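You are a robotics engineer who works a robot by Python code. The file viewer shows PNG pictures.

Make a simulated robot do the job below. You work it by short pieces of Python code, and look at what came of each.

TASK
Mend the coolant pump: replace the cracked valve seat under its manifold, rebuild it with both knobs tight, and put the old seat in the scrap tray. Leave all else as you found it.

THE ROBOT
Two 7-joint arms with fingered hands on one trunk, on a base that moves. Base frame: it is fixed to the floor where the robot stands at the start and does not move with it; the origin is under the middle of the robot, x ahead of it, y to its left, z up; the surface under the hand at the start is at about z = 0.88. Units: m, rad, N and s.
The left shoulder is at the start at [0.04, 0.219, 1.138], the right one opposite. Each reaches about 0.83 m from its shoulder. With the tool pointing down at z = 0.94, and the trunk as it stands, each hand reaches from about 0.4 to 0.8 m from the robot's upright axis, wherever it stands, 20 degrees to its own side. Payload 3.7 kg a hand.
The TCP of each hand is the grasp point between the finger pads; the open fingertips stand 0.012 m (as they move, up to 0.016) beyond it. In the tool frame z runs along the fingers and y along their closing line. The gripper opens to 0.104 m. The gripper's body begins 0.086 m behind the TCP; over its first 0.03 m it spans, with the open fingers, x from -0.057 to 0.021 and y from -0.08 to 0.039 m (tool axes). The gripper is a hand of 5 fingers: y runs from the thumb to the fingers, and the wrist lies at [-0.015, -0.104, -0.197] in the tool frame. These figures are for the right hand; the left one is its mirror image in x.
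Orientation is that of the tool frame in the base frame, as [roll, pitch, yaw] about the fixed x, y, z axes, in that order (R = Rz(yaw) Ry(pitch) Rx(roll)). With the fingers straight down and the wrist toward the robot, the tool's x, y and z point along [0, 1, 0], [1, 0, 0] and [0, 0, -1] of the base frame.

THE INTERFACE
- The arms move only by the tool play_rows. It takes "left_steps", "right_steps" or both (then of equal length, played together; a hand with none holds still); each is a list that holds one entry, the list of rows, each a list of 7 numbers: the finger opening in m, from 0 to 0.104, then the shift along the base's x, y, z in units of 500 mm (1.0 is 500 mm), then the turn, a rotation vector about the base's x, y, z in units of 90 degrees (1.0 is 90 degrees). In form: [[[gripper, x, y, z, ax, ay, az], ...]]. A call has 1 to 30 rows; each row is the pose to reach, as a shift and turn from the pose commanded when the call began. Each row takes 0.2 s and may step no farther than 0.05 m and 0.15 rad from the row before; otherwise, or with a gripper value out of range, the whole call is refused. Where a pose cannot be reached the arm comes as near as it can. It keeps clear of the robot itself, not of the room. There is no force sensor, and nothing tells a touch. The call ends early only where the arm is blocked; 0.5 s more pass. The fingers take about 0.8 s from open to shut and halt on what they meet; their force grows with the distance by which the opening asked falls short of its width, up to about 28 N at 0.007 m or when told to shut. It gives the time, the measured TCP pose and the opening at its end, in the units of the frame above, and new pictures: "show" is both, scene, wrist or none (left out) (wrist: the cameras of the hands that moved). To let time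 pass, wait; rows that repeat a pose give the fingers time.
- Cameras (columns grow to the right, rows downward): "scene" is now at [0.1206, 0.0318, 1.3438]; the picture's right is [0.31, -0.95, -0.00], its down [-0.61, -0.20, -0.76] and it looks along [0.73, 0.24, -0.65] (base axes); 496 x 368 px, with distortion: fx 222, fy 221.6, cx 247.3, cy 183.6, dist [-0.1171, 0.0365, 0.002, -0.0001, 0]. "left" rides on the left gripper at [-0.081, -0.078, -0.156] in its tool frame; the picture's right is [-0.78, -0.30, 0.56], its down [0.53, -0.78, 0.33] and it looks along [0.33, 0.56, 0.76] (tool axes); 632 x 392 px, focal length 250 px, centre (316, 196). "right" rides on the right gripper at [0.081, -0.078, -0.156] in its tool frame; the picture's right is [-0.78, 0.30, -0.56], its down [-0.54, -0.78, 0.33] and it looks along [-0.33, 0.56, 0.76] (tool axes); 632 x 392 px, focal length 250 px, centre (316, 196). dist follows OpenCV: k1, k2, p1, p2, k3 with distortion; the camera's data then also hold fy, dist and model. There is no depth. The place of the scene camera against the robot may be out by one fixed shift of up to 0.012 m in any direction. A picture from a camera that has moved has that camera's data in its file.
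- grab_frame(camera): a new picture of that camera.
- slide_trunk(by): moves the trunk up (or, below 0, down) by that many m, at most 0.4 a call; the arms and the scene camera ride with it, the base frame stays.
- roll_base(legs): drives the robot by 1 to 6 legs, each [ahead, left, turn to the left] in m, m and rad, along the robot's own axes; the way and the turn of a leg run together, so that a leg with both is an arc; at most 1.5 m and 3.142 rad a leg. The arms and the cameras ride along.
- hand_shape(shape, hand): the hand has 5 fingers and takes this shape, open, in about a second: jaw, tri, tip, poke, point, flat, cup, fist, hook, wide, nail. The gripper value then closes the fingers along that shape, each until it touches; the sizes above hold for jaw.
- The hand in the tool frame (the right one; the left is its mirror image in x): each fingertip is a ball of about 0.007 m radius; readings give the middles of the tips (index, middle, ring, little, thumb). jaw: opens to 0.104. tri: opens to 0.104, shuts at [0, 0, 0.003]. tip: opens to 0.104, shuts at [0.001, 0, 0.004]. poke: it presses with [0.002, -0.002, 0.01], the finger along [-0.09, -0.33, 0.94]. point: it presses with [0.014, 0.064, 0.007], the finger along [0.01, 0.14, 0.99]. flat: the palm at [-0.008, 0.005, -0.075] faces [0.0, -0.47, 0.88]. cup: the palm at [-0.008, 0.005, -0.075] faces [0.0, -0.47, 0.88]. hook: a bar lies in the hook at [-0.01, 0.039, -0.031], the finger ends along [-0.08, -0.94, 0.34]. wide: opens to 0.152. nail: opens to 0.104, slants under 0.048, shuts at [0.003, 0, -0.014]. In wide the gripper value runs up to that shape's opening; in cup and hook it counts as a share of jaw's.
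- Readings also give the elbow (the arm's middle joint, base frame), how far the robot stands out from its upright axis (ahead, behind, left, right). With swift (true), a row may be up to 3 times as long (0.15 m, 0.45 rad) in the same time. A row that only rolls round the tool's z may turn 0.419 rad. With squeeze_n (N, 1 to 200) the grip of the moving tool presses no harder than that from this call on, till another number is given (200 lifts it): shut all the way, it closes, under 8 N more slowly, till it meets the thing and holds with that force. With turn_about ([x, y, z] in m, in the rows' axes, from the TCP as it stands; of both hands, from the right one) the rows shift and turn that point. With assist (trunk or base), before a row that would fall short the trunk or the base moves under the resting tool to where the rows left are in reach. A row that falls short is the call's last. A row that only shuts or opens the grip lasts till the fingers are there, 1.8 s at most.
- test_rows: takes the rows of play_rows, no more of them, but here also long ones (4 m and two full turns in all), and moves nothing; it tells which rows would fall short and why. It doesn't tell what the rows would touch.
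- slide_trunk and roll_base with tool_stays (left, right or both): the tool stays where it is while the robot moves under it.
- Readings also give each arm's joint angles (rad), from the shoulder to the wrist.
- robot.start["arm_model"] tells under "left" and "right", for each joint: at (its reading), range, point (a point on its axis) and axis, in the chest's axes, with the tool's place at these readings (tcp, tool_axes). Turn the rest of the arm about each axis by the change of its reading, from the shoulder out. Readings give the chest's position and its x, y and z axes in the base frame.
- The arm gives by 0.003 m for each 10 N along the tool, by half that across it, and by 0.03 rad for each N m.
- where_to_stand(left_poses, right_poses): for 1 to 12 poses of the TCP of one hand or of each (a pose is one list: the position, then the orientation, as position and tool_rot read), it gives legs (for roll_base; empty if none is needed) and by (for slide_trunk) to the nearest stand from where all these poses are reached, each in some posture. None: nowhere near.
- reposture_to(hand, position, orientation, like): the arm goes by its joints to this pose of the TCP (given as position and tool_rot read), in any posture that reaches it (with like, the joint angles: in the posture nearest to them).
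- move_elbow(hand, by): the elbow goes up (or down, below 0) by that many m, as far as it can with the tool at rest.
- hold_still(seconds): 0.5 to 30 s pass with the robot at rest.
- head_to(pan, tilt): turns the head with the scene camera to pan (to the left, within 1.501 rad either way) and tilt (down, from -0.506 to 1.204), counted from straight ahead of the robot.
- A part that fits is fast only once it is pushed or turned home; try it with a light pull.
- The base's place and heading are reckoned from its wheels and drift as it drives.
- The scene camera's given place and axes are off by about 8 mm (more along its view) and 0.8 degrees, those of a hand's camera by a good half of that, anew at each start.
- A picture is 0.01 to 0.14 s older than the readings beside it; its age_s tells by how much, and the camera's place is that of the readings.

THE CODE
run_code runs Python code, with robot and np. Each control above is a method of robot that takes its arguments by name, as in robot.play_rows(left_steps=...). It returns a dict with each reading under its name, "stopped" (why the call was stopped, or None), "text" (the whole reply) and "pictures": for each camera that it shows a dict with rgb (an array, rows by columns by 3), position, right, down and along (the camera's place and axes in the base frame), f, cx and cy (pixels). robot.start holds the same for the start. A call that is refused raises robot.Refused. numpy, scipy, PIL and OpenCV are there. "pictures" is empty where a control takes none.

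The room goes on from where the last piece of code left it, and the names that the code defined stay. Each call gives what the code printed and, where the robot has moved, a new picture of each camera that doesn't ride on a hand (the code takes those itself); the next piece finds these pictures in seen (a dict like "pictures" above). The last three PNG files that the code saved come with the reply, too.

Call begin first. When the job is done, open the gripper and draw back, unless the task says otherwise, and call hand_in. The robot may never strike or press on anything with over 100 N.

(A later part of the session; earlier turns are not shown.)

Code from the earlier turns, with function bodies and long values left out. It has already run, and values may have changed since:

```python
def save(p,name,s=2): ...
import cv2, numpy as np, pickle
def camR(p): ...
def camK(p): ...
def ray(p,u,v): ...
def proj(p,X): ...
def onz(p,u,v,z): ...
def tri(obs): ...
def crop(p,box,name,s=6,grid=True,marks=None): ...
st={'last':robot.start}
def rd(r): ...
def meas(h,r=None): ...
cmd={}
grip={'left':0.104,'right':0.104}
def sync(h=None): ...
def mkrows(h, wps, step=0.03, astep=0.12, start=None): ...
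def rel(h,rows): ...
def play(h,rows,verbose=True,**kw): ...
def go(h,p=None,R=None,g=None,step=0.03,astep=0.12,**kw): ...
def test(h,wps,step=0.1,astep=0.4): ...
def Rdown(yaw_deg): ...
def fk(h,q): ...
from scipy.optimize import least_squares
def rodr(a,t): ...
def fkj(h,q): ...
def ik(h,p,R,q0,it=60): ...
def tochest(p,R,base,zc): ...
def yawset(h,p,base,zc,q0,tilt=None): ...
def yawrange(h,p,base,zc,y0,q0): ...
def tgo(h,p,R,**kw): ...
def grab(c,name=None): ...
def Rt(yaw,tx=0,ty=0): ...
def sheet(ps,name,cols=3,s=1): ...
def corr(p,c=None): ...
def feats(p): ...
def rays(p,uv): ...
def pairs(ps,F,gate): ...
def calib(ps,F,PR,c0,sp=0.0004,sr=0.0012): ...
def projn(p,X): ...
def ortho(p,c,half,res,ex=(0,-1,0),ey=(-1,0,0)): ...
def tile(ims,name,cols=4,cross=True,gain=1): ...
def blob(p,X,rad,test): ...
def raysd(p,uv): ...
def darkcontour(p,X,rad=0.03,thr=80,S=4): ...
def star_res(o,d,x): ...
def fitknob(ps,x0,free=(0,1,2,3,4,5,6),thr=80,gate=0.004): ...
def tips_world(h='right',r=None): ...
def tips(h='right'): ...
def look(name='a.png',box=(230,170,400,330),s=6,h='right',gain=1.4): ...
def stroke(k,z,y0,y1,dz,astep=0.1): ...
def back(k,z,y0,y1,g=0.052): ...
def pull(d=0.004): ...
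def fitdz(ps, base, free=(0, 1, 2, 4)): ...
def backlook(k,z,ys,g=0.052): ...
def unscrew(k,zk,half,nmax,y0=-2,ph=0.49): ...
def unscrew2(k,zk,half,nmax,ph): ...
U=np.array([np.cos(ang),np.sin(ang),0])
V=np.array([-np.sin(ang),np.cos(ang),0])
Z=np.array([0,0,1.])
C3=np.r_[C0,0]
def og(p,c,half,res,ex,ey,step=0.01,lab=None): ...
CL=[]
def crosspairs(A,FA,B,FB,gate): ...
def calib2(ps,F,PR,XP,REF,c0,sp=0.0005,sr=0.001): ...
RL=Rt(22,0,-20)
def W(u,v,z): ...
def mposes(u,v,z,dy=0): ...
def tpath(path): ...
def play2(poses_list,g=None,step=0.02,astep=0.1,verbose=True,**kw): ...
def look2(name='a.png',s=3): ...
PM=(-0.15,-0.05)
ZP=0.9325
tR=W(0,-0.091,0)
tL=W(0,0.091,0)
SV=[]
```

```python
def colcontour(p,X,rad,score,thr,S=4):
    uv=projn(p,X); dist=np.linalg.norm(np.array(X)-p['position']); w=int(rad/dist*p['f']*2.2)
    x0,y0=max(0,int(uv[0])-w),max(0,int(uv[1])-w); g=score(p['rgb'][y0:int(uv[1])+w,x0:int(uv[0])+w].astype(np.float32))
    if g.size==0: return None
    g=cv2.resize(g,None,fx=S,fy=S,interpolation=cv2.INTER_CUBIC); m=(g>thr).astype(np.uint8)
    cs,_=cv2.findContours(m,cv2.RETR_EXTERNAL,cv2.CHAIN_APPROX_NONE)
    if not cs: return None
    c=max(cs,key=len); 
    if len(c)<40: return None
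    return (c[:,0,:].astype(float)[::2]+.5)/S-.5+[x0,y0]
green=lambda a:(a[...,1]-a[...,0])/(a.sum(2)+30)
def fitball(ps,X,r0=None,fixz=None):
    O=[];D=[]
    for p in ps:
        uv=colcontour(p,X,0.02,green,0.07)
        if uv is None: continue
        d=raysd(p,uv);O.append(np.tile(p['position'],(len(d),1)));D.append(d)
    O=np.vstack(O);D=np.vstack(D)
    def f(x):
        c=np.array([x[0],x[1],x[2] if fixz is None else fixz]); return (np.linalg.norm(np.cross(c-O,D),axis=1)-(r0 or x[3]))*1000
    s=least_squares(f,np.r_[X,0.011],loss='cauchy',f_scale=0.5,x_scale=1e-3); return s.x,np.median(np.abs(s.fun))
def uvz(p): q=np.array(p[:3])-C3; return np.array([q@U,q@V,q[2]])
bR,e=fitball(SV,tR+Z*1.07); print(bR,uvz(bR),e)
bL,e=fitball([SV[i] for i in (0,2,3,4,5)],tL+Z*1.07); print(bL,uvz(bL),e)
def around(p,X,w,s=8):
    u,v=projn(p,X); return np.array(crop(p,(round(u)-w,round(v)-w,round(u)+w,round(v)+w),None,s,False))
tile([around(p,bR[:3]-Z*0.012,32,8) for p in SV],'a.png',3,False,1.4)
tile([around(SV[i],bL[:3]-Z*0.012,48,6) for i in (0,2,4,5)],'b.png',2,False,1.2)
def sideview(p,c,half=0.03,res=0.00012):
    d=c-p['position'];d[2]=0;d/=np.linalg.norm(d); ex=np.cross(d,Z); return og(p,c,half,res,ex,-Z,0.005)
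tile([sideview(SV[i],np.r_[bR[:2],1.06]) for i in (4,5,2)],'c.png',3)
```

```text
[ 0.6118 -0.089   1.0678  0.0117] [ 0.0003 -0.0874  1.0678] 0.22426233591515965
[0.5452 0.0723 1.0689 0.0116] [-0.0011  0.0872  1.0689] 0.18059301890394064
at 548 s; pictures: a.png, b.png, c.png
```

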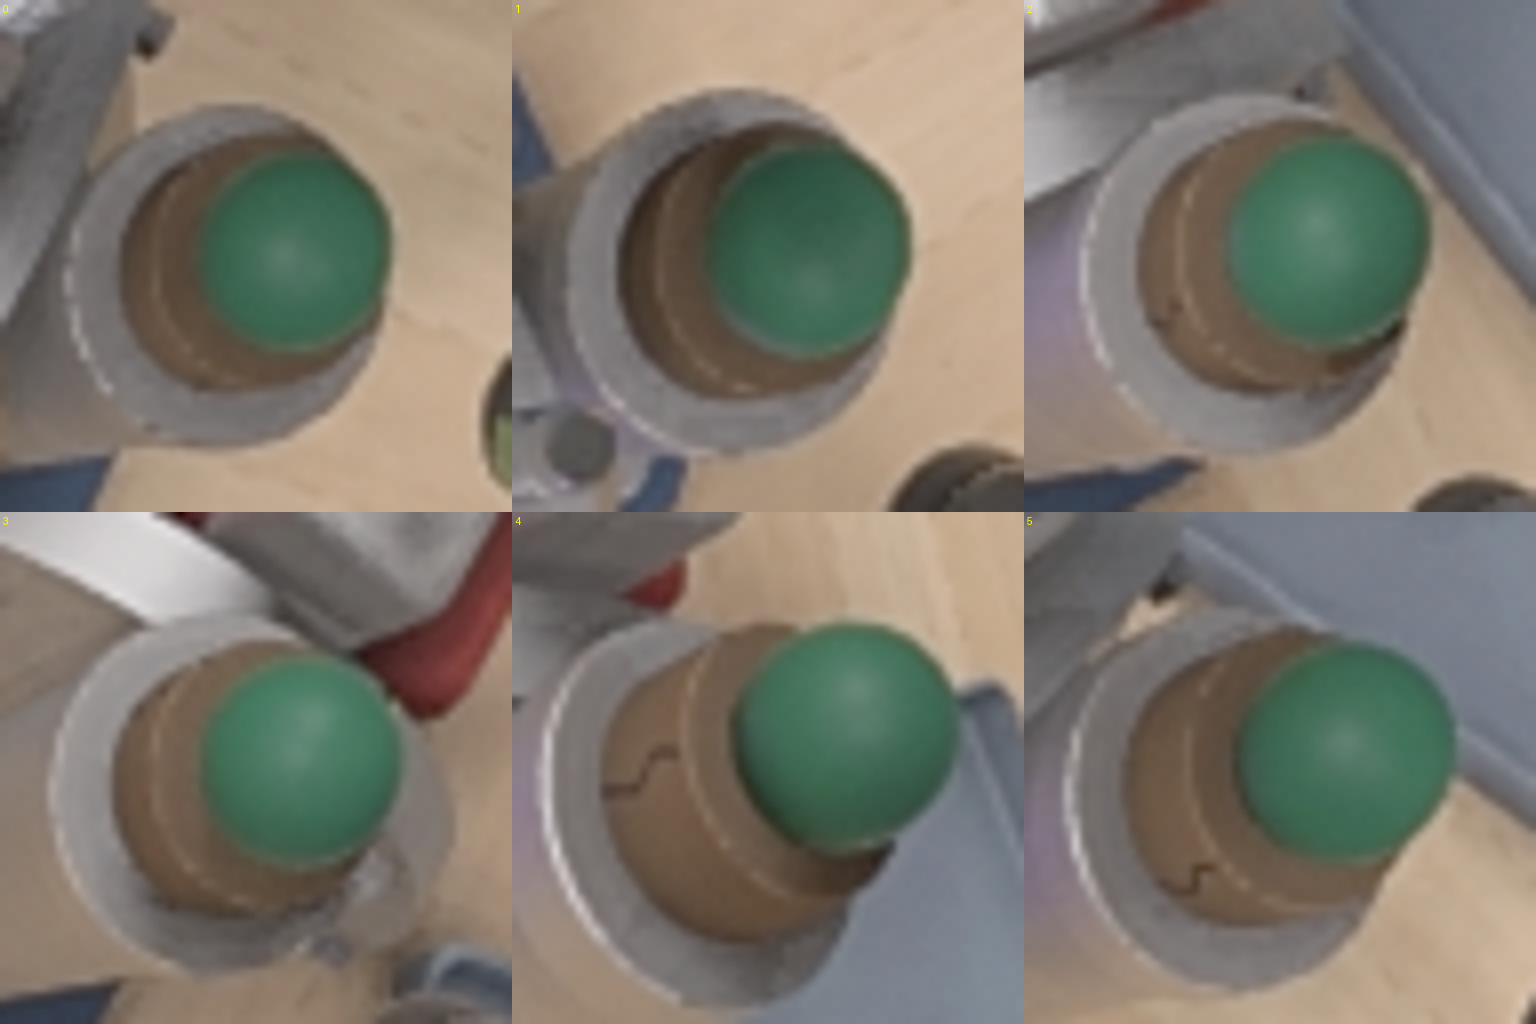

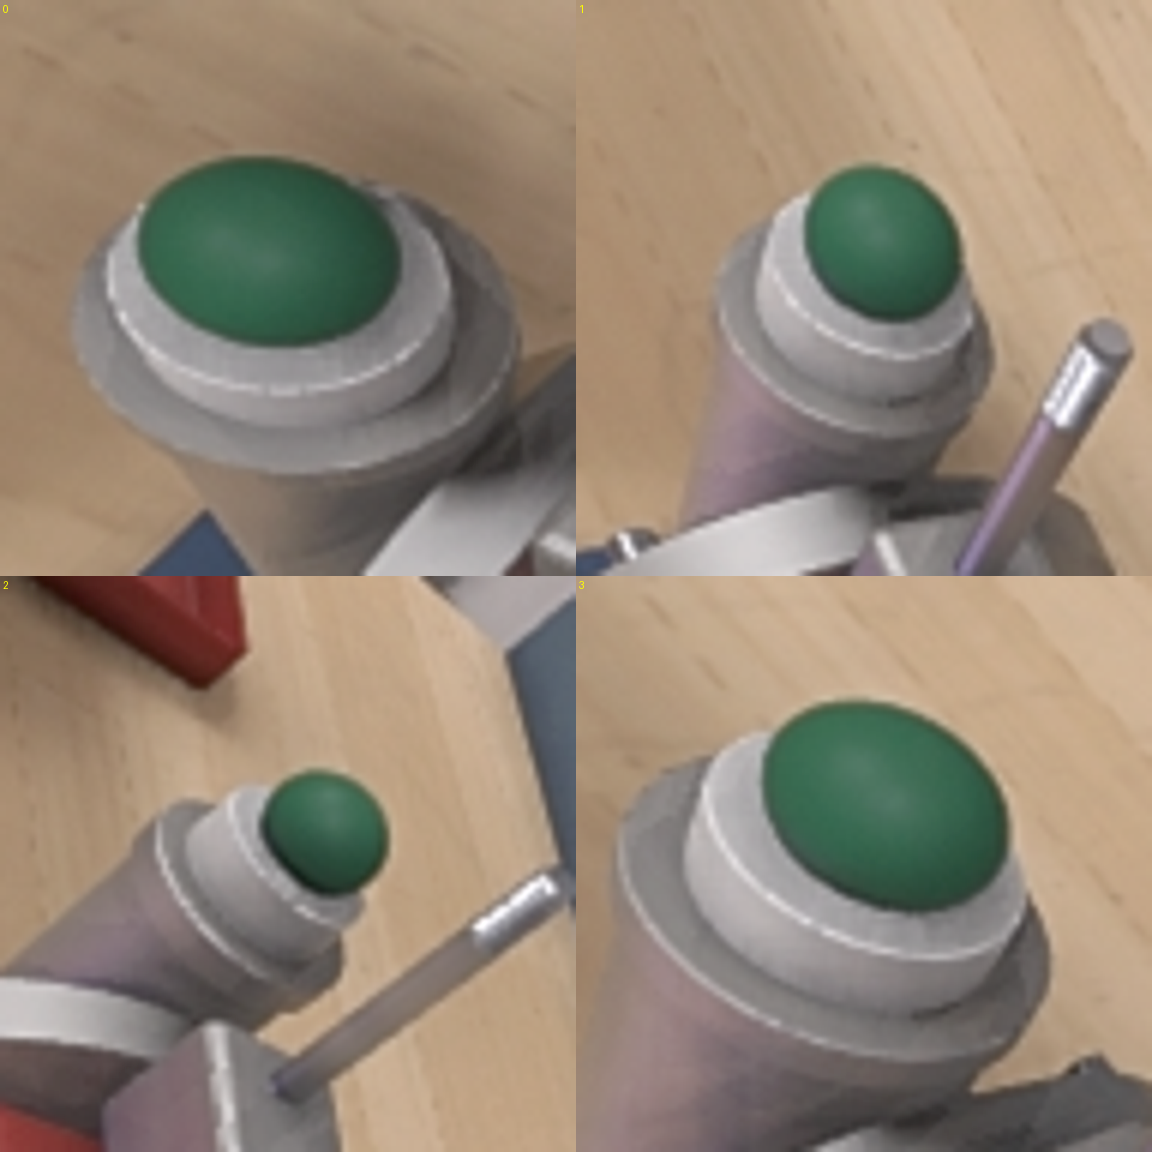

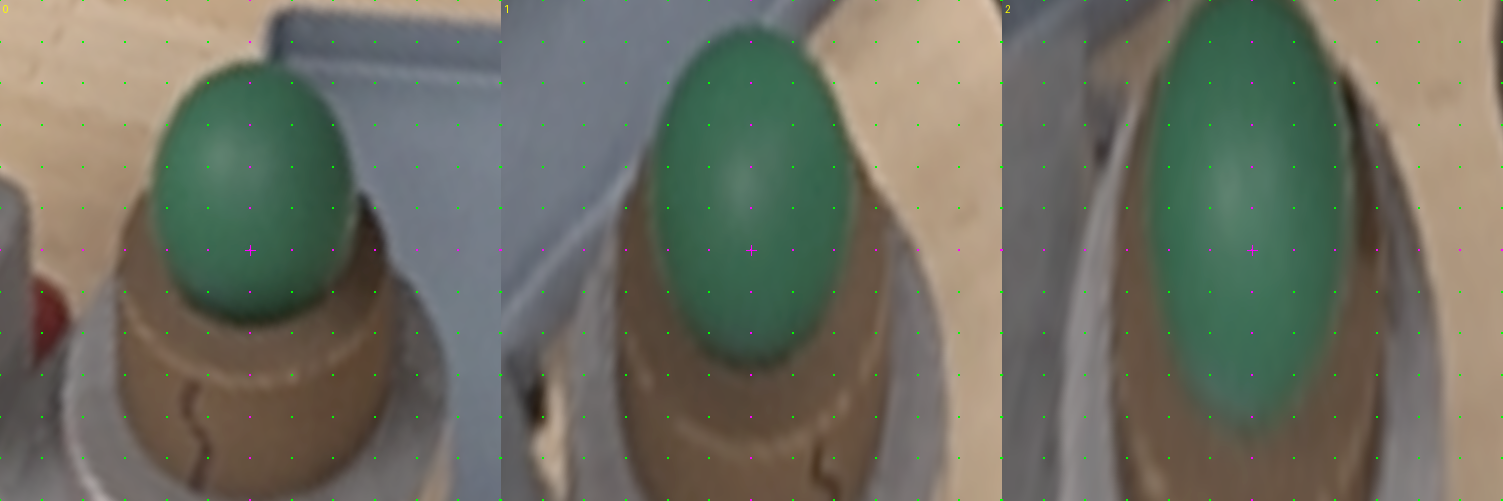

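```python
def armpts(h,r=None):
    r=r or st['last']; p,R,pts,J=fkj(h,r[h+'_joint angles']); C=np.array(r['chest axes']).T; c=np.array(r['chest position'])
    return pts@C.T+c
def segd(a,b,c,d):
    t=np.linspace(0,1,30)[:,None]; A=a+(b-a)*t;B=c+(d-c)*t; return np.linalg.norm(A[:,None]-B[None],axis=2).min()
OBS={'studR':(W(0,-0.037,1.05),W(0,-0.037,1.118)),'studL':(W(0,0.037,1.05),W(0,0.037,1.118)),'towR':(W(0,-0.087,0.9),W(0,-0.087,1.07)),'towL':(W(0,0.087,0.9),W(0,0.087,1.07))}
def clear(h='right'):
    pts=armpts(h); p,R=meas(h); el,wr=pts[3],pts[5]; cam=p+R.apply([0.081 if h=='right' else -0.081,-0.078,-0.156]); palm=p+R.apply([0,0,-0.09])
    print('   elbow',el,'wrist',wr,{k:(round(min(segd(el,wr,*v) for v in [o]),3),round(segd(wr,palm,*o),3),round(segd(cam,cam,*o),3)) for k,o in OBS.items() if k.endswith('R')})
r=rd(robot.hand_shape(shape='tri',hand='right')); grip['right']=0.104
go('right',tR+Z*1.15,Rt(30),g=0.05)
obs=[]
for p in (SV[0],SV[1],SV[2],SV[3],SV[4],SV[5]):
    c=blob(p,[0.80,-0.04,0.9],40,lambda g:g.min(2)>150)
NS=tri([(SV[0],281,181),(SV[1],818-632,148),(SV[3],318,744-392),(SV[5],1539-1264,606-392)]); print(NS); NS=NS[0]
TV=[]
for p,R in [([0.76,-0.10,1.12],Rt(30)),(NS+[0,-0.02,0.11],Rt(35)),(NS+[0,-0.01,0.06],Rt(45))]:
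    if tgo('right',p,R,step=0.025): TV.append(corr(grab('right'))); clear()
sheet(TV,'a.png')
tile([around(p,NS,32,8) for p in TV],'b.png',3,False,1.)
```

```text
right pos [ 0.6125 -0.0934  1.1498] err mm [-0.3517 -0.9111 -0.2   ] rot err [-0.0022  0.0017 -0.0004] gap 0.0528 t 550.1
(array([ 0.8062, -0.0353,  0.9018]), array([0.0015, 0.0015, 0.0025, 0.0025]))
right pos [ 0.7592 -0.1006  1.1192] err mm [-0.8 -0.6 -0.8] rot err [-0.0053  0.0011  0.0026] gap 0.0496 t 552.1
   elbow [ 0.4631 -0.3478  1.2234] wrist [ 0.6739 -0.167   1.3185] {'studR': (np.float64(0.245), np.float64(0.199), np.float64(0.17)), 'towR': (np.float64(0.257), np.float64(0.203), np.float64(0.21))}
right pos [ 0.8063 -0.0557  1.0107] err mm [ 0.0706 -0.3981 -1.117 ] rot err [-0.0007 -0.0024 -0.0067] gap 0.0496 t 553.9
   elbow [ 0.487  -0.2966  1.1844] wrist [ 0.7258 -0.1278  1.2093] {'studR': (np.float64(0.17), np.float64(0.179), np.float64(0.114)), 'towR': (np.float64(0.165), np.float64(0.175), np.float64(0.14))}
right pos [ 0.8073 -0.0454  0.9605] err mm [ 1.0706 -0.0981 -1.317 ] rot err [-0.001  -0.0018 -0.0032] gap 0.0496 t 555.0
   elbow [ 0.4902 -0.2826  1.1649] wrist [ 0.7404 -0.1293  1.16  ] {'studR': (np.float64(0.157), np.float64(0.176), np.float64(0.102)), 'towR': (np.float64(0.137), np.float64(0.16), np.float64(0.106))}
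at 555 s; pictures: scene, a.png, b.png
```

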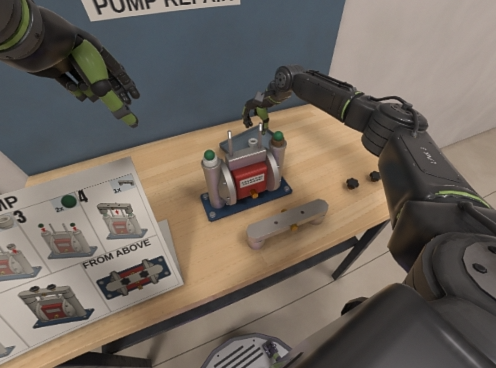

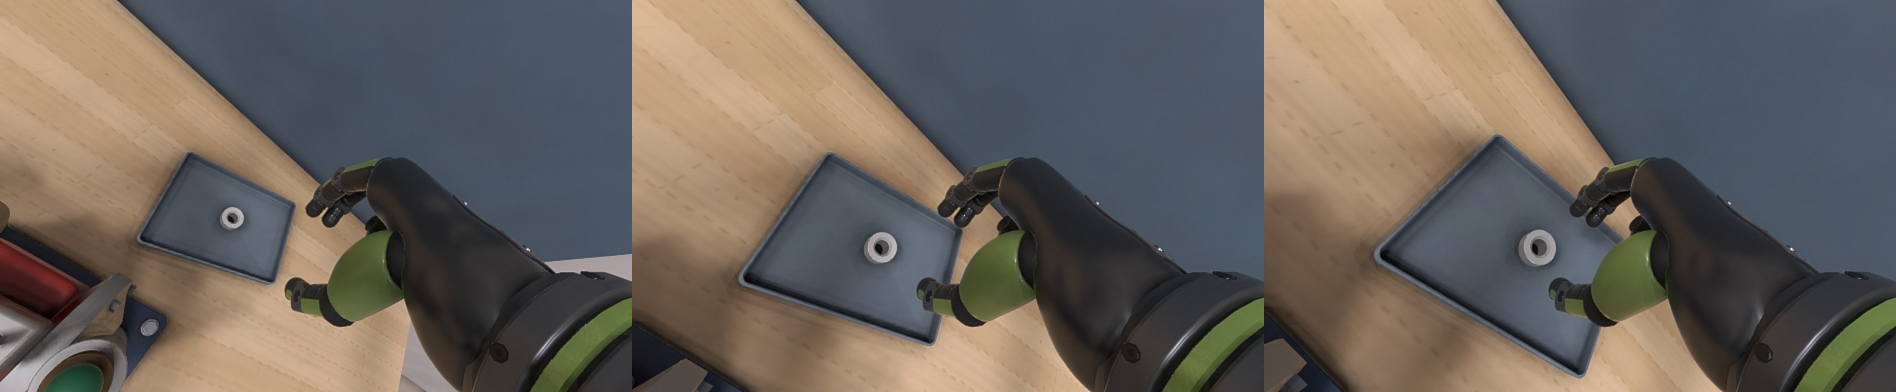

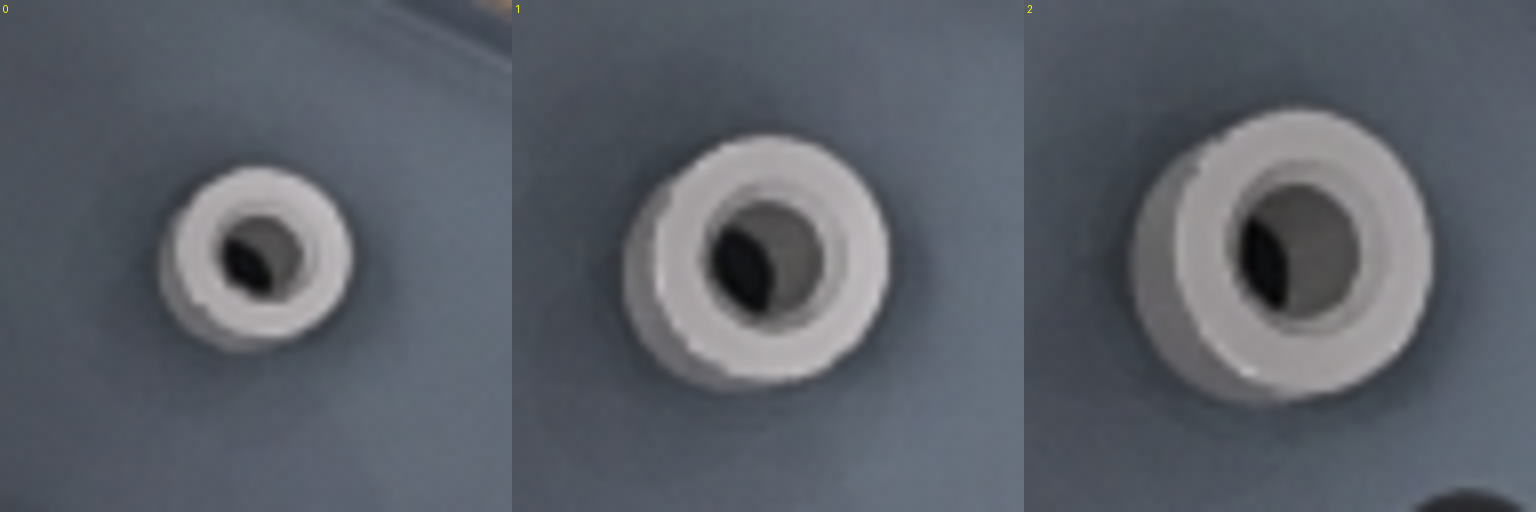

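```python
def fitcyl(ps,x0,score,thr,free=(0,1,2,3,5),gate=0.004,rad=0.022):
    O=[];D=[]
    for p in ps:
        uv=colcontour(p,[x0[0],x0[1],(x0[2]+x0[3])/2],rad,score,thr(p) if callable(thr) else thr)
        if uv is None: continue
        d=raysd(p,uv);O.append(np.tile(p['position'],(len(d),1)));D.append(d)
    O=np.vstack(O);D=np.vstack(D); x=np.array(x0,float); free=list(free); k=np.abs(star_res(O,D,x))<gate;O=O[k];D=D[k]
    def f(y):
        x[free]=y; return star_res(O,D,x)*1000
    for fs in (1.0,0.4):
        s=least_squares(f,x[free].copy(),loss='cauchy',f_scale=fs,x_scale=1e-3); x[free]=s.x
    return x.copy(),round(float(np.median(np.abs(s.fun))),2),len(O)
white=lambda a:(a[...,0]-a[...,2])/(a.sum(2)+30)+a.min(2)/3000
NSV=TV+[SV[0],SV[1],SV[3],SV[5]]+[corr(CL[1]),corr(CL[0])]
def circ(c,r,n=60): t=np.linspace(0,2*np.pi,n,endpoint=False); return np.array(c)+r*np.c_[np.cos(t),np.sin(t),0*t]
def aroundm(p,X,w,s,pts):
    u,v=projn(p,X); return np.array(crop(p,(round(u)-w,round(v)-w,round(u)+w,round(v)+w),None,s,False,marks=projn(p,pts)))
x,e,n_=fitcyl(NSV[:7],[NS[0],NS[1],0.904,0.893,0,0.016,0],white,0.0); print(x,e,n_)
pts=np.vstack([circ([x[0],x[1],x[2]],x[5],40),circ([x[0],x[1],x[3]],x[5],20)])
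tile([aroundm(p,NS,24,9,pts) for p in NSV[:8]],'a.png',4,False)
tile([og(p,[NS[0],NS[1],0.898],0.14,0.0005,(0,-1,0),(-1,0,0),0.02) for p in (TV[0],SV[1],TV[1])],'b.png',3)
NSx=x
```

```text
[ 0.8051 -0.0347  0.9084  0.8947  0.      0.0167  0.    ] 0.37 786
at 555 s; pictures: a.png, b.png
```

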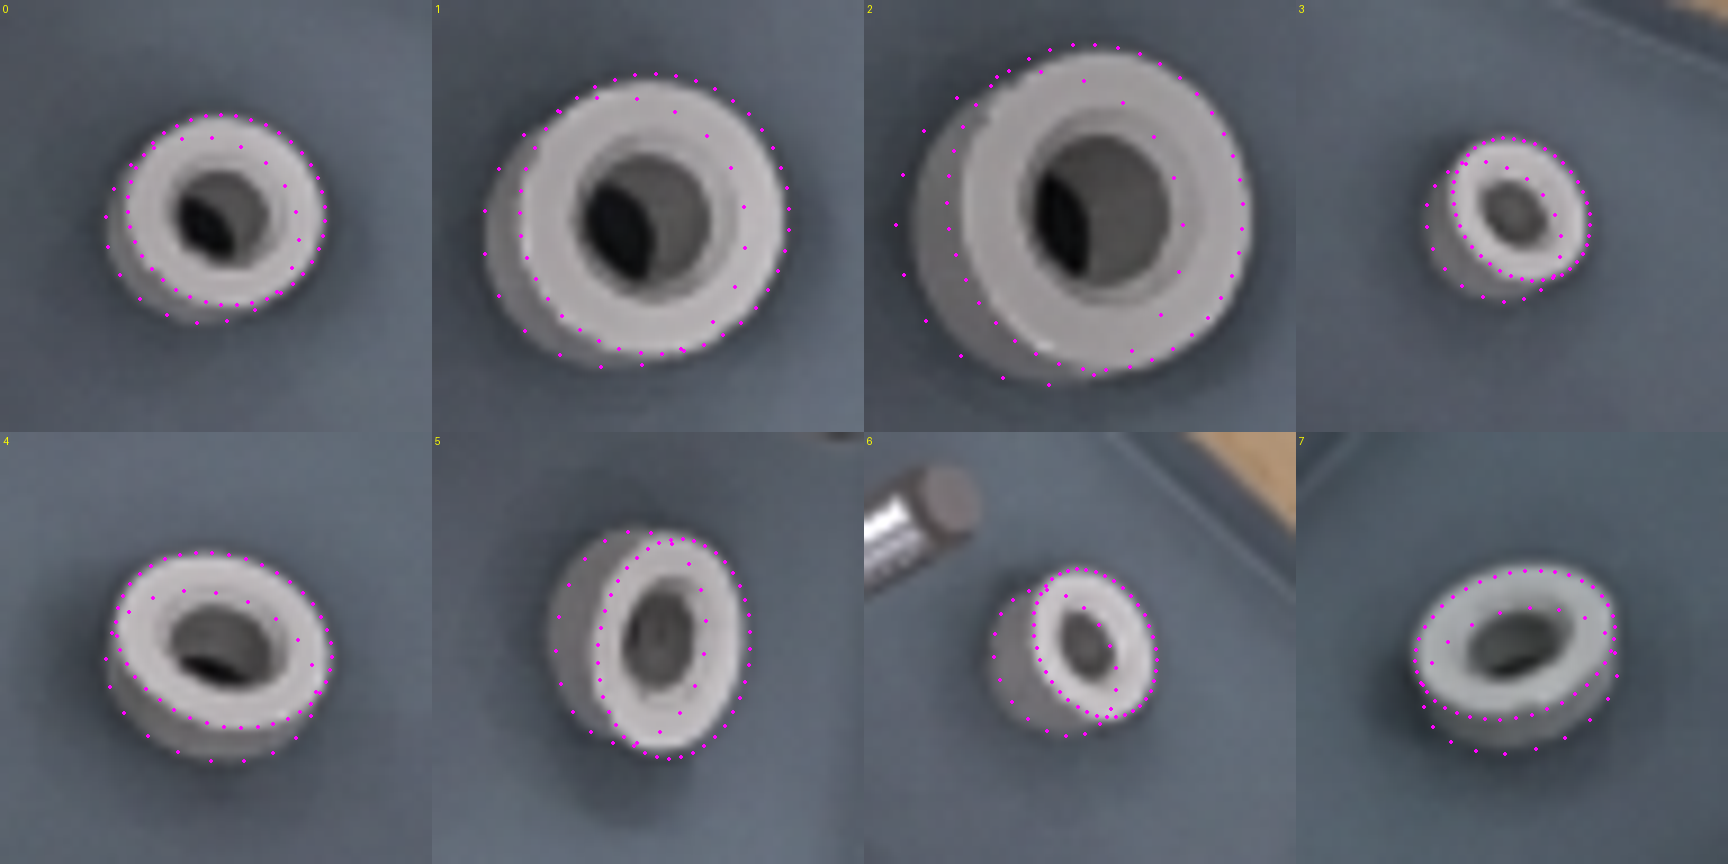

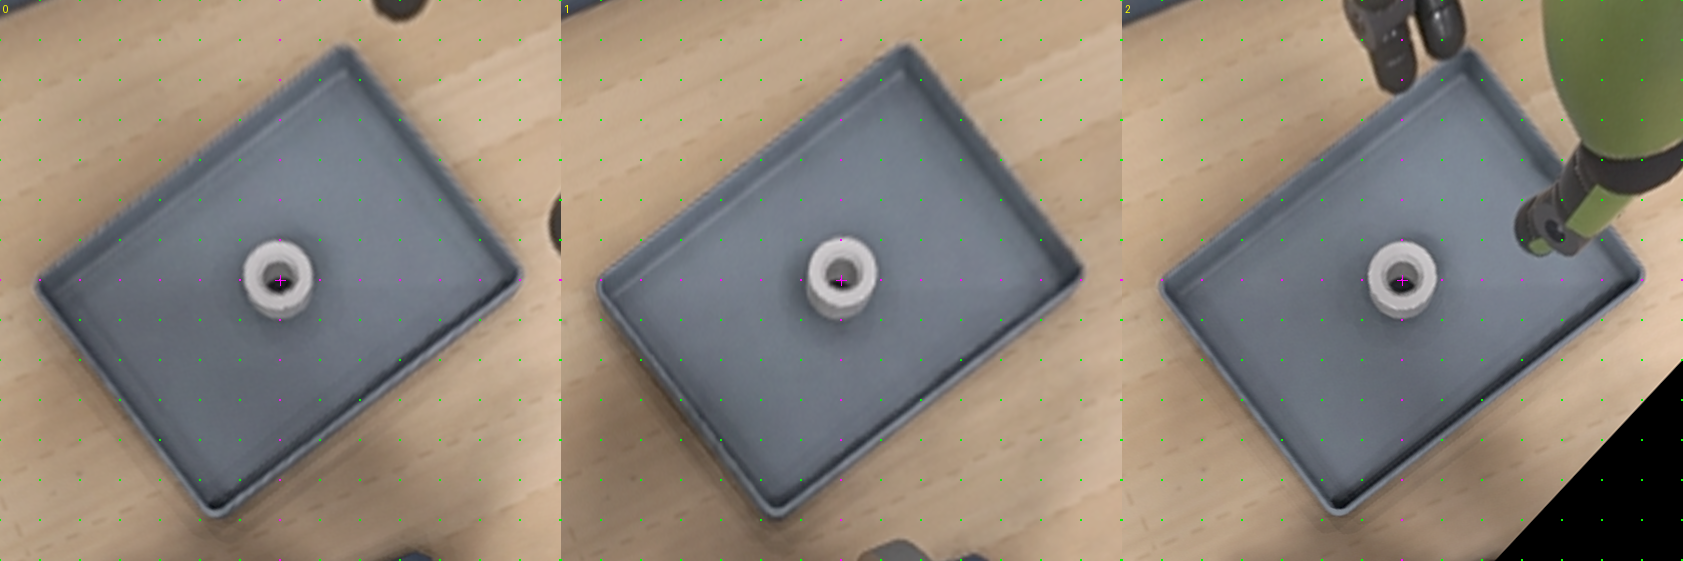

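```python
bSpot=np.array([0.828,-0.088,0.0])
print(test('right',[(bSpot+Z*1.0,Rt(40),None),(bSpot+Z*0.90,Rt(40),None),([0.805,-0.035,0.905],Rt(45),None)])[:200])
play('right',mkrows('right',[(NS+[0,-0.02,0.13],Rt(35),None),([0.74,-0.11,1.13],Rt(30),None),(np.r_[bR[:2],1.14],Rt(22),0.042)],step=0.03))
gB=np.r_[bR[:2],1.0722]-U*0.001
go('right',gB+Z*0.025,step=0.015)
p=corr(grab('right')); print(fitball([p],bR[:3],r0=0.0117,fixz=1.068))
go('right',gB,step=0.008)
p=look('a.png'); print(fitball([p],bR[:3],r0=0.0117,fixz=1.068))
def intool(X,h='right'):
    p,R=meas(h); return R.inv().apply(np.array(X[:3])-p)*1000
print(intool(np.r_[fitball([p],bR[:3],r0=0.0117,fixz=1.068)[0][:2],1.068]))
```

```text
every row is in reach
right fingertips at the last pose, as now bent (base frame): [[0.821, -0.006, 0.901], [0.834, -0.019, 0.902], [0.818, -0.058, 0.96], [0.825, -0.066, 0.966], [0.782, -0.058, 0.902
right pos [ 0.6129 -0.0883  1.1401] err mm [1.0843 0.7194 0.1   ] rot err [-0.0002  0.0006 -0.0058] gap 0.041 t 558.0
right pos [ 0.6116 -0.0887  1.0973] err mm [0.7116 0.6936 0.1   ] rot err [-0.0032  0.0026 -0.0028] gap 0.0409 t 559.7
(array([ 0.6117, -0.0895,  1.0678,  0.011 ]), np.float64(0.1288434271567362))
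right pos [ 0.6109 -0.0903  1.0719] err mm [ 0.0116 -0.9064 -0.3   ] rot err [-0.0032  0.0026 -0.0028] gap 0.0409 t 560.9
(array([ 0.6109, -0.0896,  1.0678,  0.011 ]), np.float64(0.20808242519847286))
[0.6359 0.3109 3.8976]
at 561 s; pictures: scene, a.png
```

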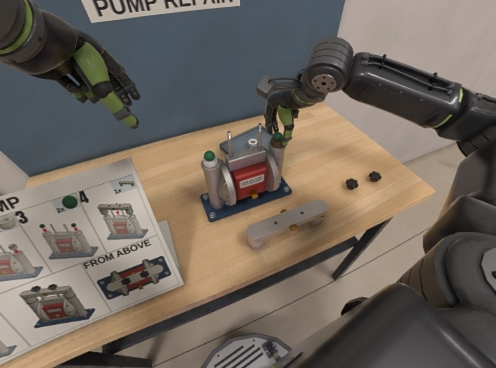

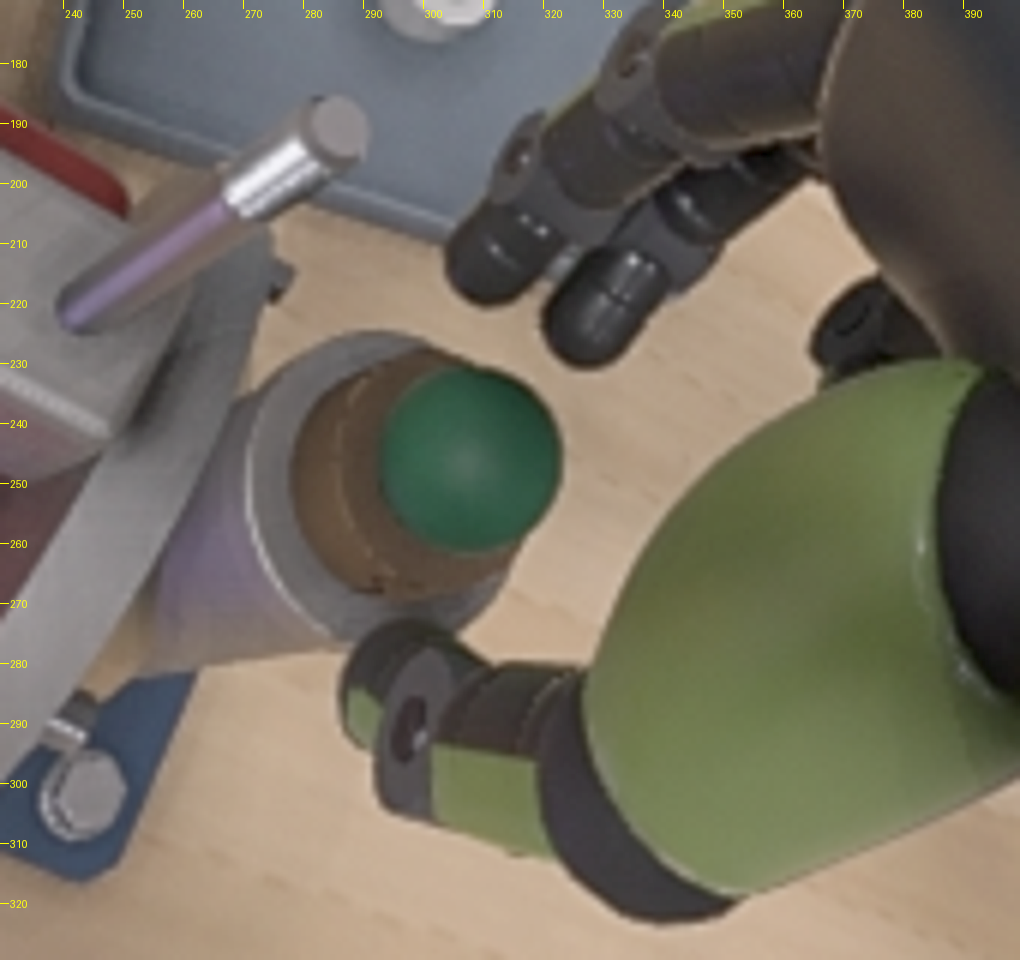

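```python
def fingers(h,gs,**kw):
    return play(h,[(cmd[h][0],cmd[h][1],g) for g in gs],**kw)
fingers('right',(0.034,0.029),squeeze_n=7); print(tips())
fingers('right',(0.0,)); print(tips())
look('a.png')
go('right',gB+Z*0.012,step=0.004); print(tips())
p=look('b.png')
```

```text
right pos [ 0.6109 -0.0901  1.0722] err mm [ 0.0116 -0.7064  0.    ] rot err [-0.0032  0.0026 -0.0028] gap 0.0297 t 562.2
[[8.7, 21.4, 4.2], [-8.1, 22.2, 4.2], [-0.6, -22.7, 2.7]]
right pos [ 0.6109 -0.0901  1.0722] err mm [ 0.0116 -0.7064  0.    ] rot err [-0.0032  0.0026 -0.0028] gap 0.0203 t 563.5
[[8.3, 16.7, 3.6], [-9.7, 17.3, 2.7], [-0.1, -17.6, 3.4]]
right pos [ 0.6111 -0.0897  1.0843] err mm [ 0.2116 -0.3064  0.1   ] rot err [-0.0032  0.0026 -0.0018] gap 0.0179 t 564.6
[[7.6, 16.3, 4.7], [-8.7, 15.8, 4.4], [0.1, -16.7, 3.7]]
at 565 s; pictures: scene, a.png, b.png
```

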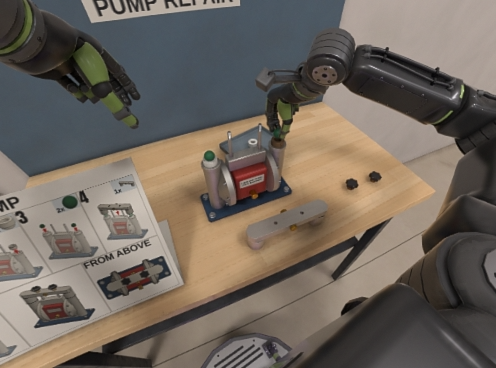

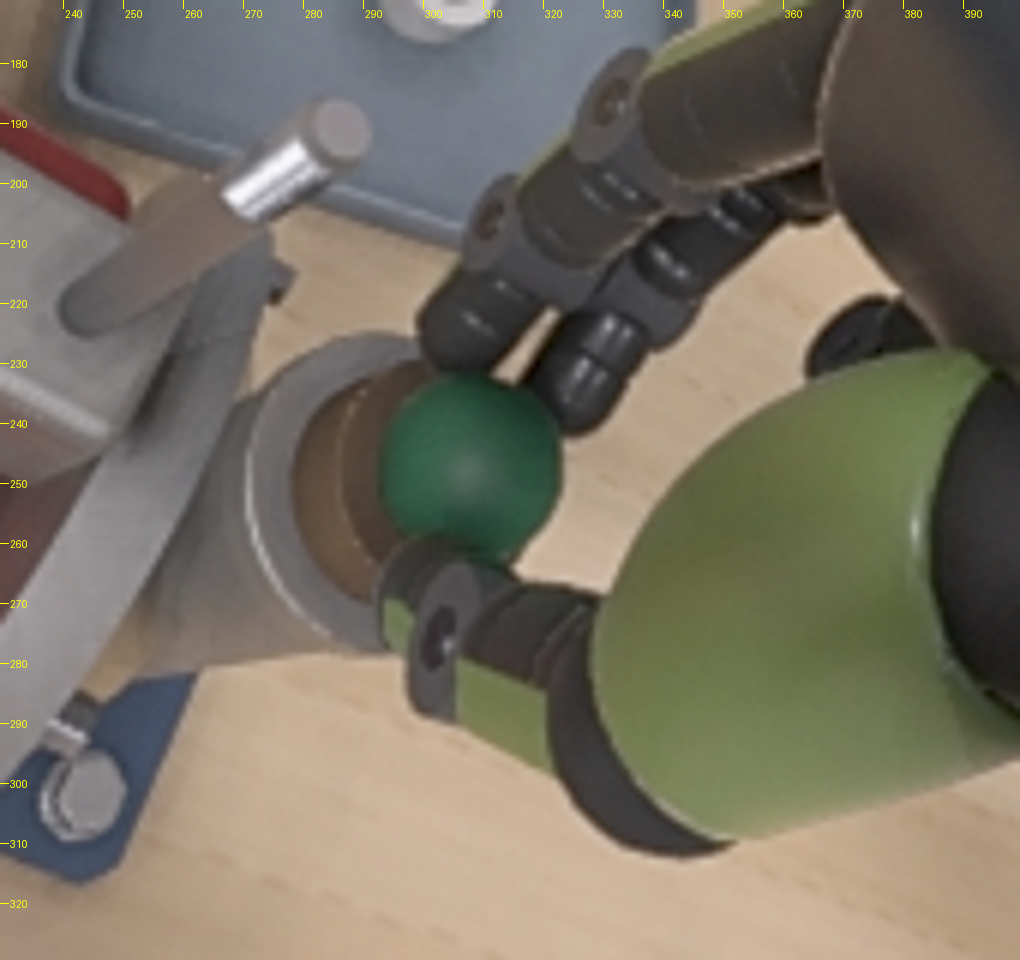

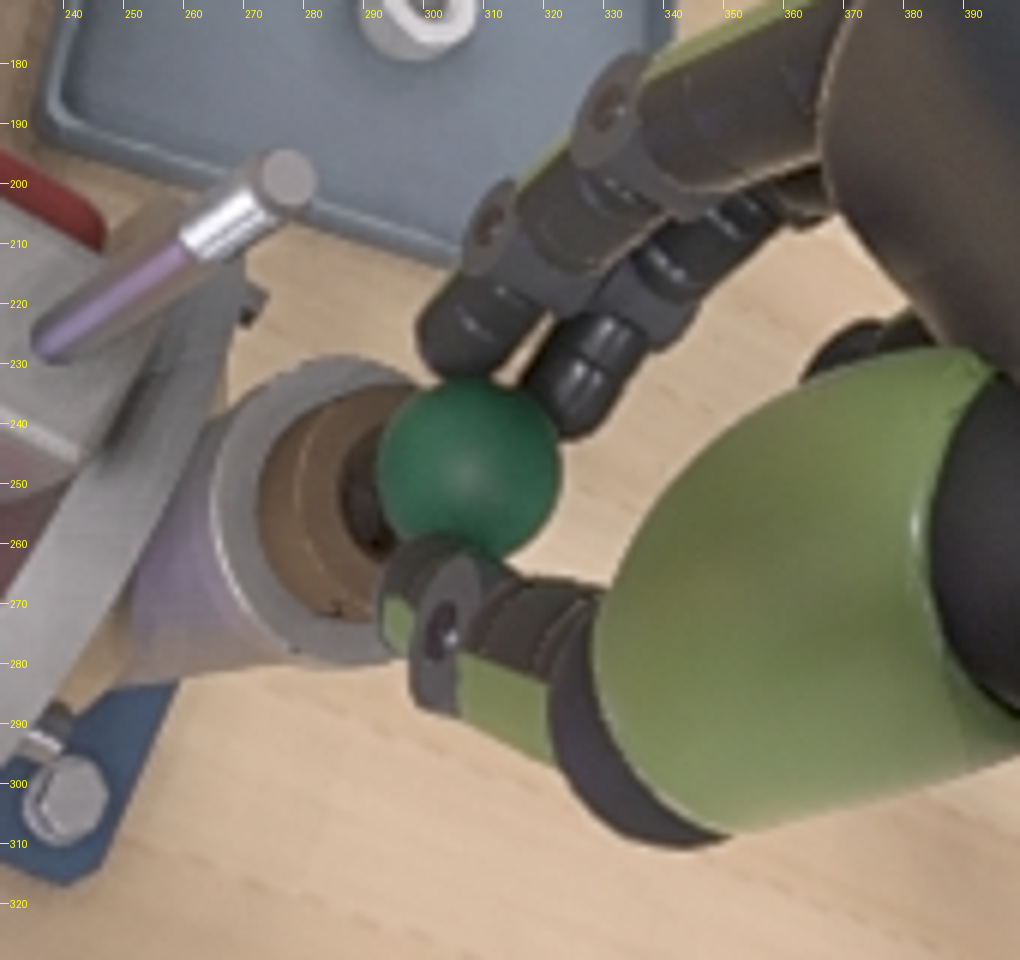

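```python
def ballpx(h='right'):
    p=corr(grab(h)); P_,R=meas(h); uv=colcontour(p,P_+R.apply([0,0,0.004]),0.02,green,0.07); 
    c=least_squares(lambda x:np.hypot(*(uv-x[:2]).T)-x[2],[307,247,15],loss='cauchy',f_scale=0.3).x; return c.round(2),p
print(ballpx()[0])
play('right',mkrows('right',[(gB+Z*0.06,None,None),([0.74,-0.11,1.13],Rt(35),None),(bSpot+Z*1.02,Rt(42),None),(bSpot+Z*0.93,Rt(42),None)],step=0.02)); clear(); print(ballpx()[0])
go('right',bSpot+Z*0.907,step=0.006); clear(); print(ballpx()[0])
for z in (0.9045,0.903,0.9015,0.900):
    go('right',bSpot+Z*z); c,p=ballpx(); print(z,c,tips())
    if meas('right')[0][2]-z>0.0012: break
look('a.png')
```

```text
[307.65 247.89  14.69]
right pos [ 0.8277 -0.0862  0.9292] err mm [-0.3  1.8 -0.8] rot err [-0.0011 -0.0018 -0.0018] gap 0.0191 t 569.8
   elbow [ 0.4865 -0.2794  1.1488] wrist [ 0.7583 -0.1704  1.1284] {'studR': (np.float64(0.181), np.float64(0.21), np.float64(0.128)), 'towR': (np.float64(0.146), np.float64(0.177), np.float64(0.106))}
[307.61 246.91  15.48]
right pos [ 0.8298 -0.0878  0.9065] err mm [ 1.8  0.2 -0.5] rot err [-0.0026 -0.0002 -0.0018] gap 0.0191 t 571.0
   elbow [ 0.486  -0.2735  1.1386] wrist [ 0.7587 -0.1698  1.1059] {'studR': (np.float64(0.178), np.float64(0.209), np.float64(0.13)), 'towR': (np.float64(0.137), np.float64(0.172), np.float64(0.107))}
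[307.9  247.24  15.54]
right pos [ 0.8284 -0.0875  0.9049] err mm [0.4 0.5 0.4] rot err [-0.0026 -0.0002 -0.0018] gap 0.0191 t 571.6
0.9045 [307.94 247.27  15.57] [[8.5, 16.6, 4.2], [-8.7, 15.8, 4.4], [0.4, -17.5, 3.0]]
right pos [ 0.8278 -0.0879  0.9037] err mm [-0.2  0.1  0.7] rot err [-0.0026 -0.0002 -0.0018] gap 0.0191 t 571.9
0.903 [307.94 247.27  15.63] [[8.5, 16.6, 4.2], [-8.7, 15.8, 4.4], [0.4, -17.5, 3.0]]
right pos [ 0.8277 -0.0878  0.9034] err mm [-0.3  0.2  1.9] rot err [-0.0011 -0.0018 -0.0018] gap 0.0191 t 572.4
0.9015 [308.19 247.12  15.65] [[8.5, 16.6, 4.2], [-8.7, 15.8, 4.4], [0.4, -17.5, 3.0]]
at 572 s; pictures: scene, a.png
```

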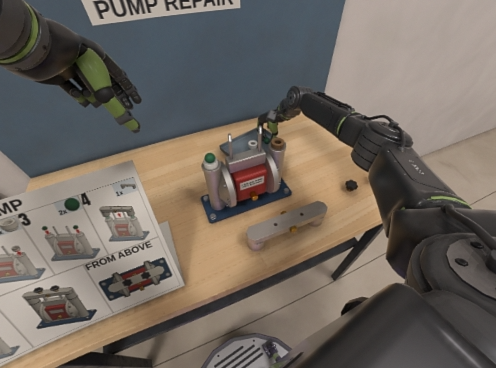

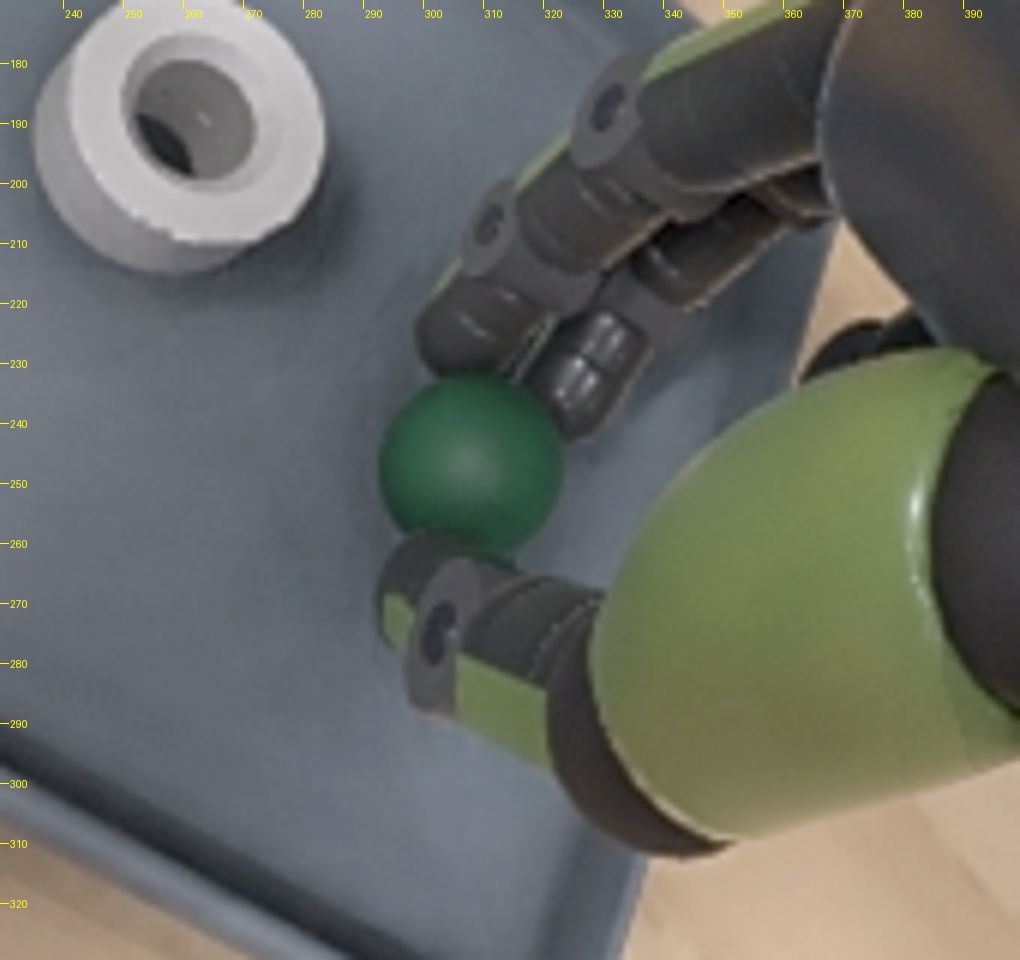

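```python
go('right',bSpot+Z*0.9032)
fingers('right',(0.014,0.018,0.022,0.026,0.030,0.036)); print(ballpx()[0])
rd(robot.hold_still(seconds=1.5)); print(ballpx()[0])
look('a.png')
go('right',bSpot+Z*0.96,step=0.012)
p=look('b.png',(180,140,400,340),5); print(fitball([p],[0.828,-0.088,0.8995],r0=0.0117,fixz=0.8995))
```

```text
right pos [ 0.8276 -0.0878  0.9036] err mm [-0.4  0.2  0.4] rot err [-0.0011 -0.0018 -0.0018] gap 0.0191 t 572.8
right pos [ 0.8276 -0.088   0.9034] err mm [-0.4  0.   0.2] rot err [-0.0026 -0.0002 -0.0018] gap 0.0364 t 575.0
[307.78 247.49  15.61]
[307.77 247.45  15.58]
right pos [ 0.8284 -0.0883  0.9607] err mm [ 0.4 -0.3  0.7] rot err [-0.0003 -0.0011 -0.0028] gap 0.0365 t 577.9
(array([ 0.8269, -0.0875,  0.8995,  0.011 ]), np.float64(0.47515493801398356))
at 578 s; pictures: scene, a.png, b.png
```

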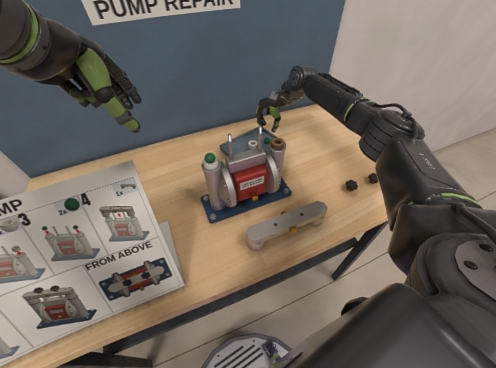

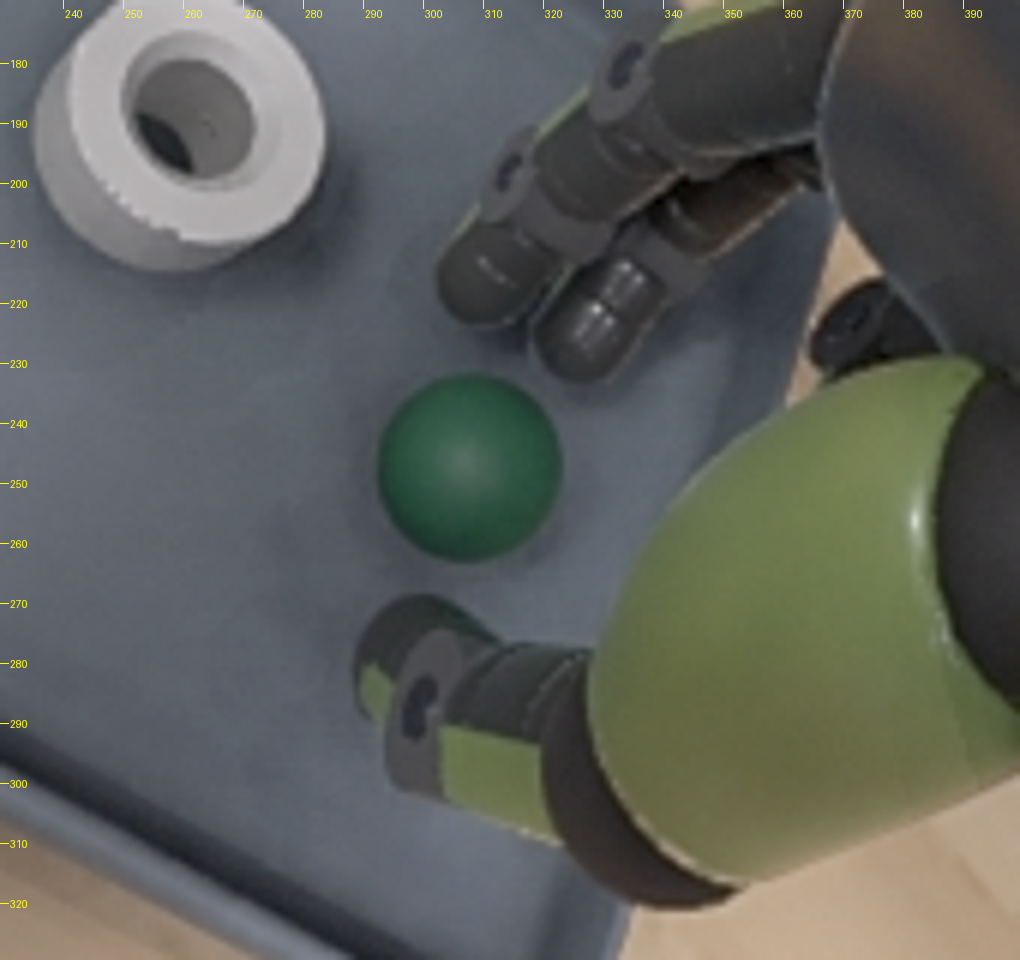

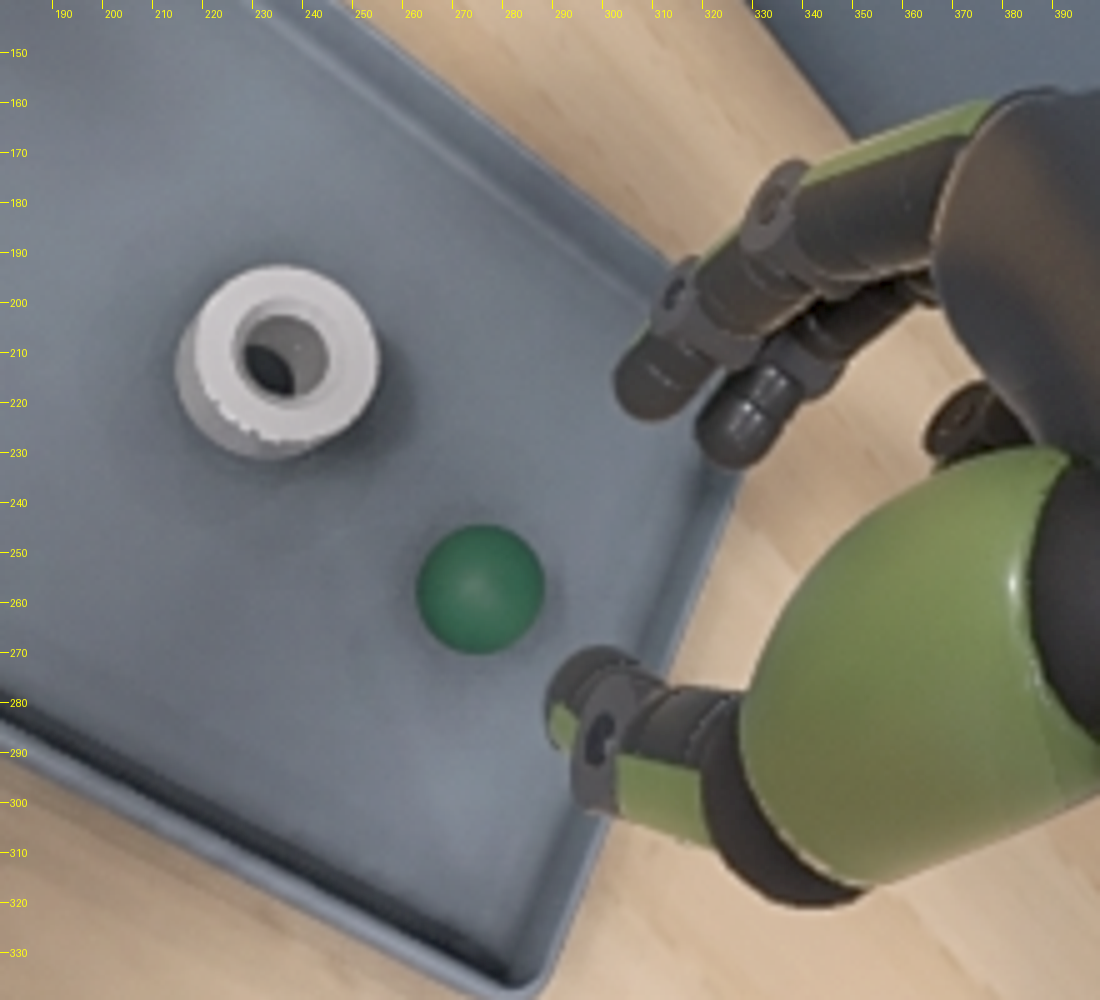

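```python
sR=np.array([0.6115,-0.0893,0])
play('right',mkrows('right',[(bSpot+Z*1.03,Rt(40),None),([0.74,-0.11,1.13],Rt(30),0.05),(sR+Z*1.13,Rt(22),None)],step=0.03))
OV=[corr(grab('right'))]
go('right',sR+Z*1.09,step=0.015); OV.append(corr(grab('right')))
gS=sR+Z*1.0598
go('right',gS+Z*0.005,step=0.008); OV.append(corr(grab('right')))
pts=np.vstack([circ(sR+Z*1.060,0.0162,40),circ(sR+Z*1.048,0.0162,20),circ(sR+Z*1.048,0.0222,30)])
tile([aroundm(p,sR+Z*1.055,40,8,pts) for p in OV],'a.png',3,False,1.3)
```

```text
right pos [ 0.6128 -0.0898  1.1293] err mm [ 1.3 -0.5 -0.7] rot err [0.0018 0.0035 0.0022] gap 0.0491 t 581.0
right pos [ 0.6119 -0.0887  1.0888] err mm [ 0.4  0.6 -1.2] rot err [0.0018 0.0035 0.0022] gap 0.0491 t 582.0
right pos [ 0.6123 -0.0895  1.0647] err mm [ 0.8 -0.2 -0.1] rot err [ 0.0021  0.0002 -0.0008] gap 0.0491 t 583.1
at 583 s; pictures: scene, a.png
```

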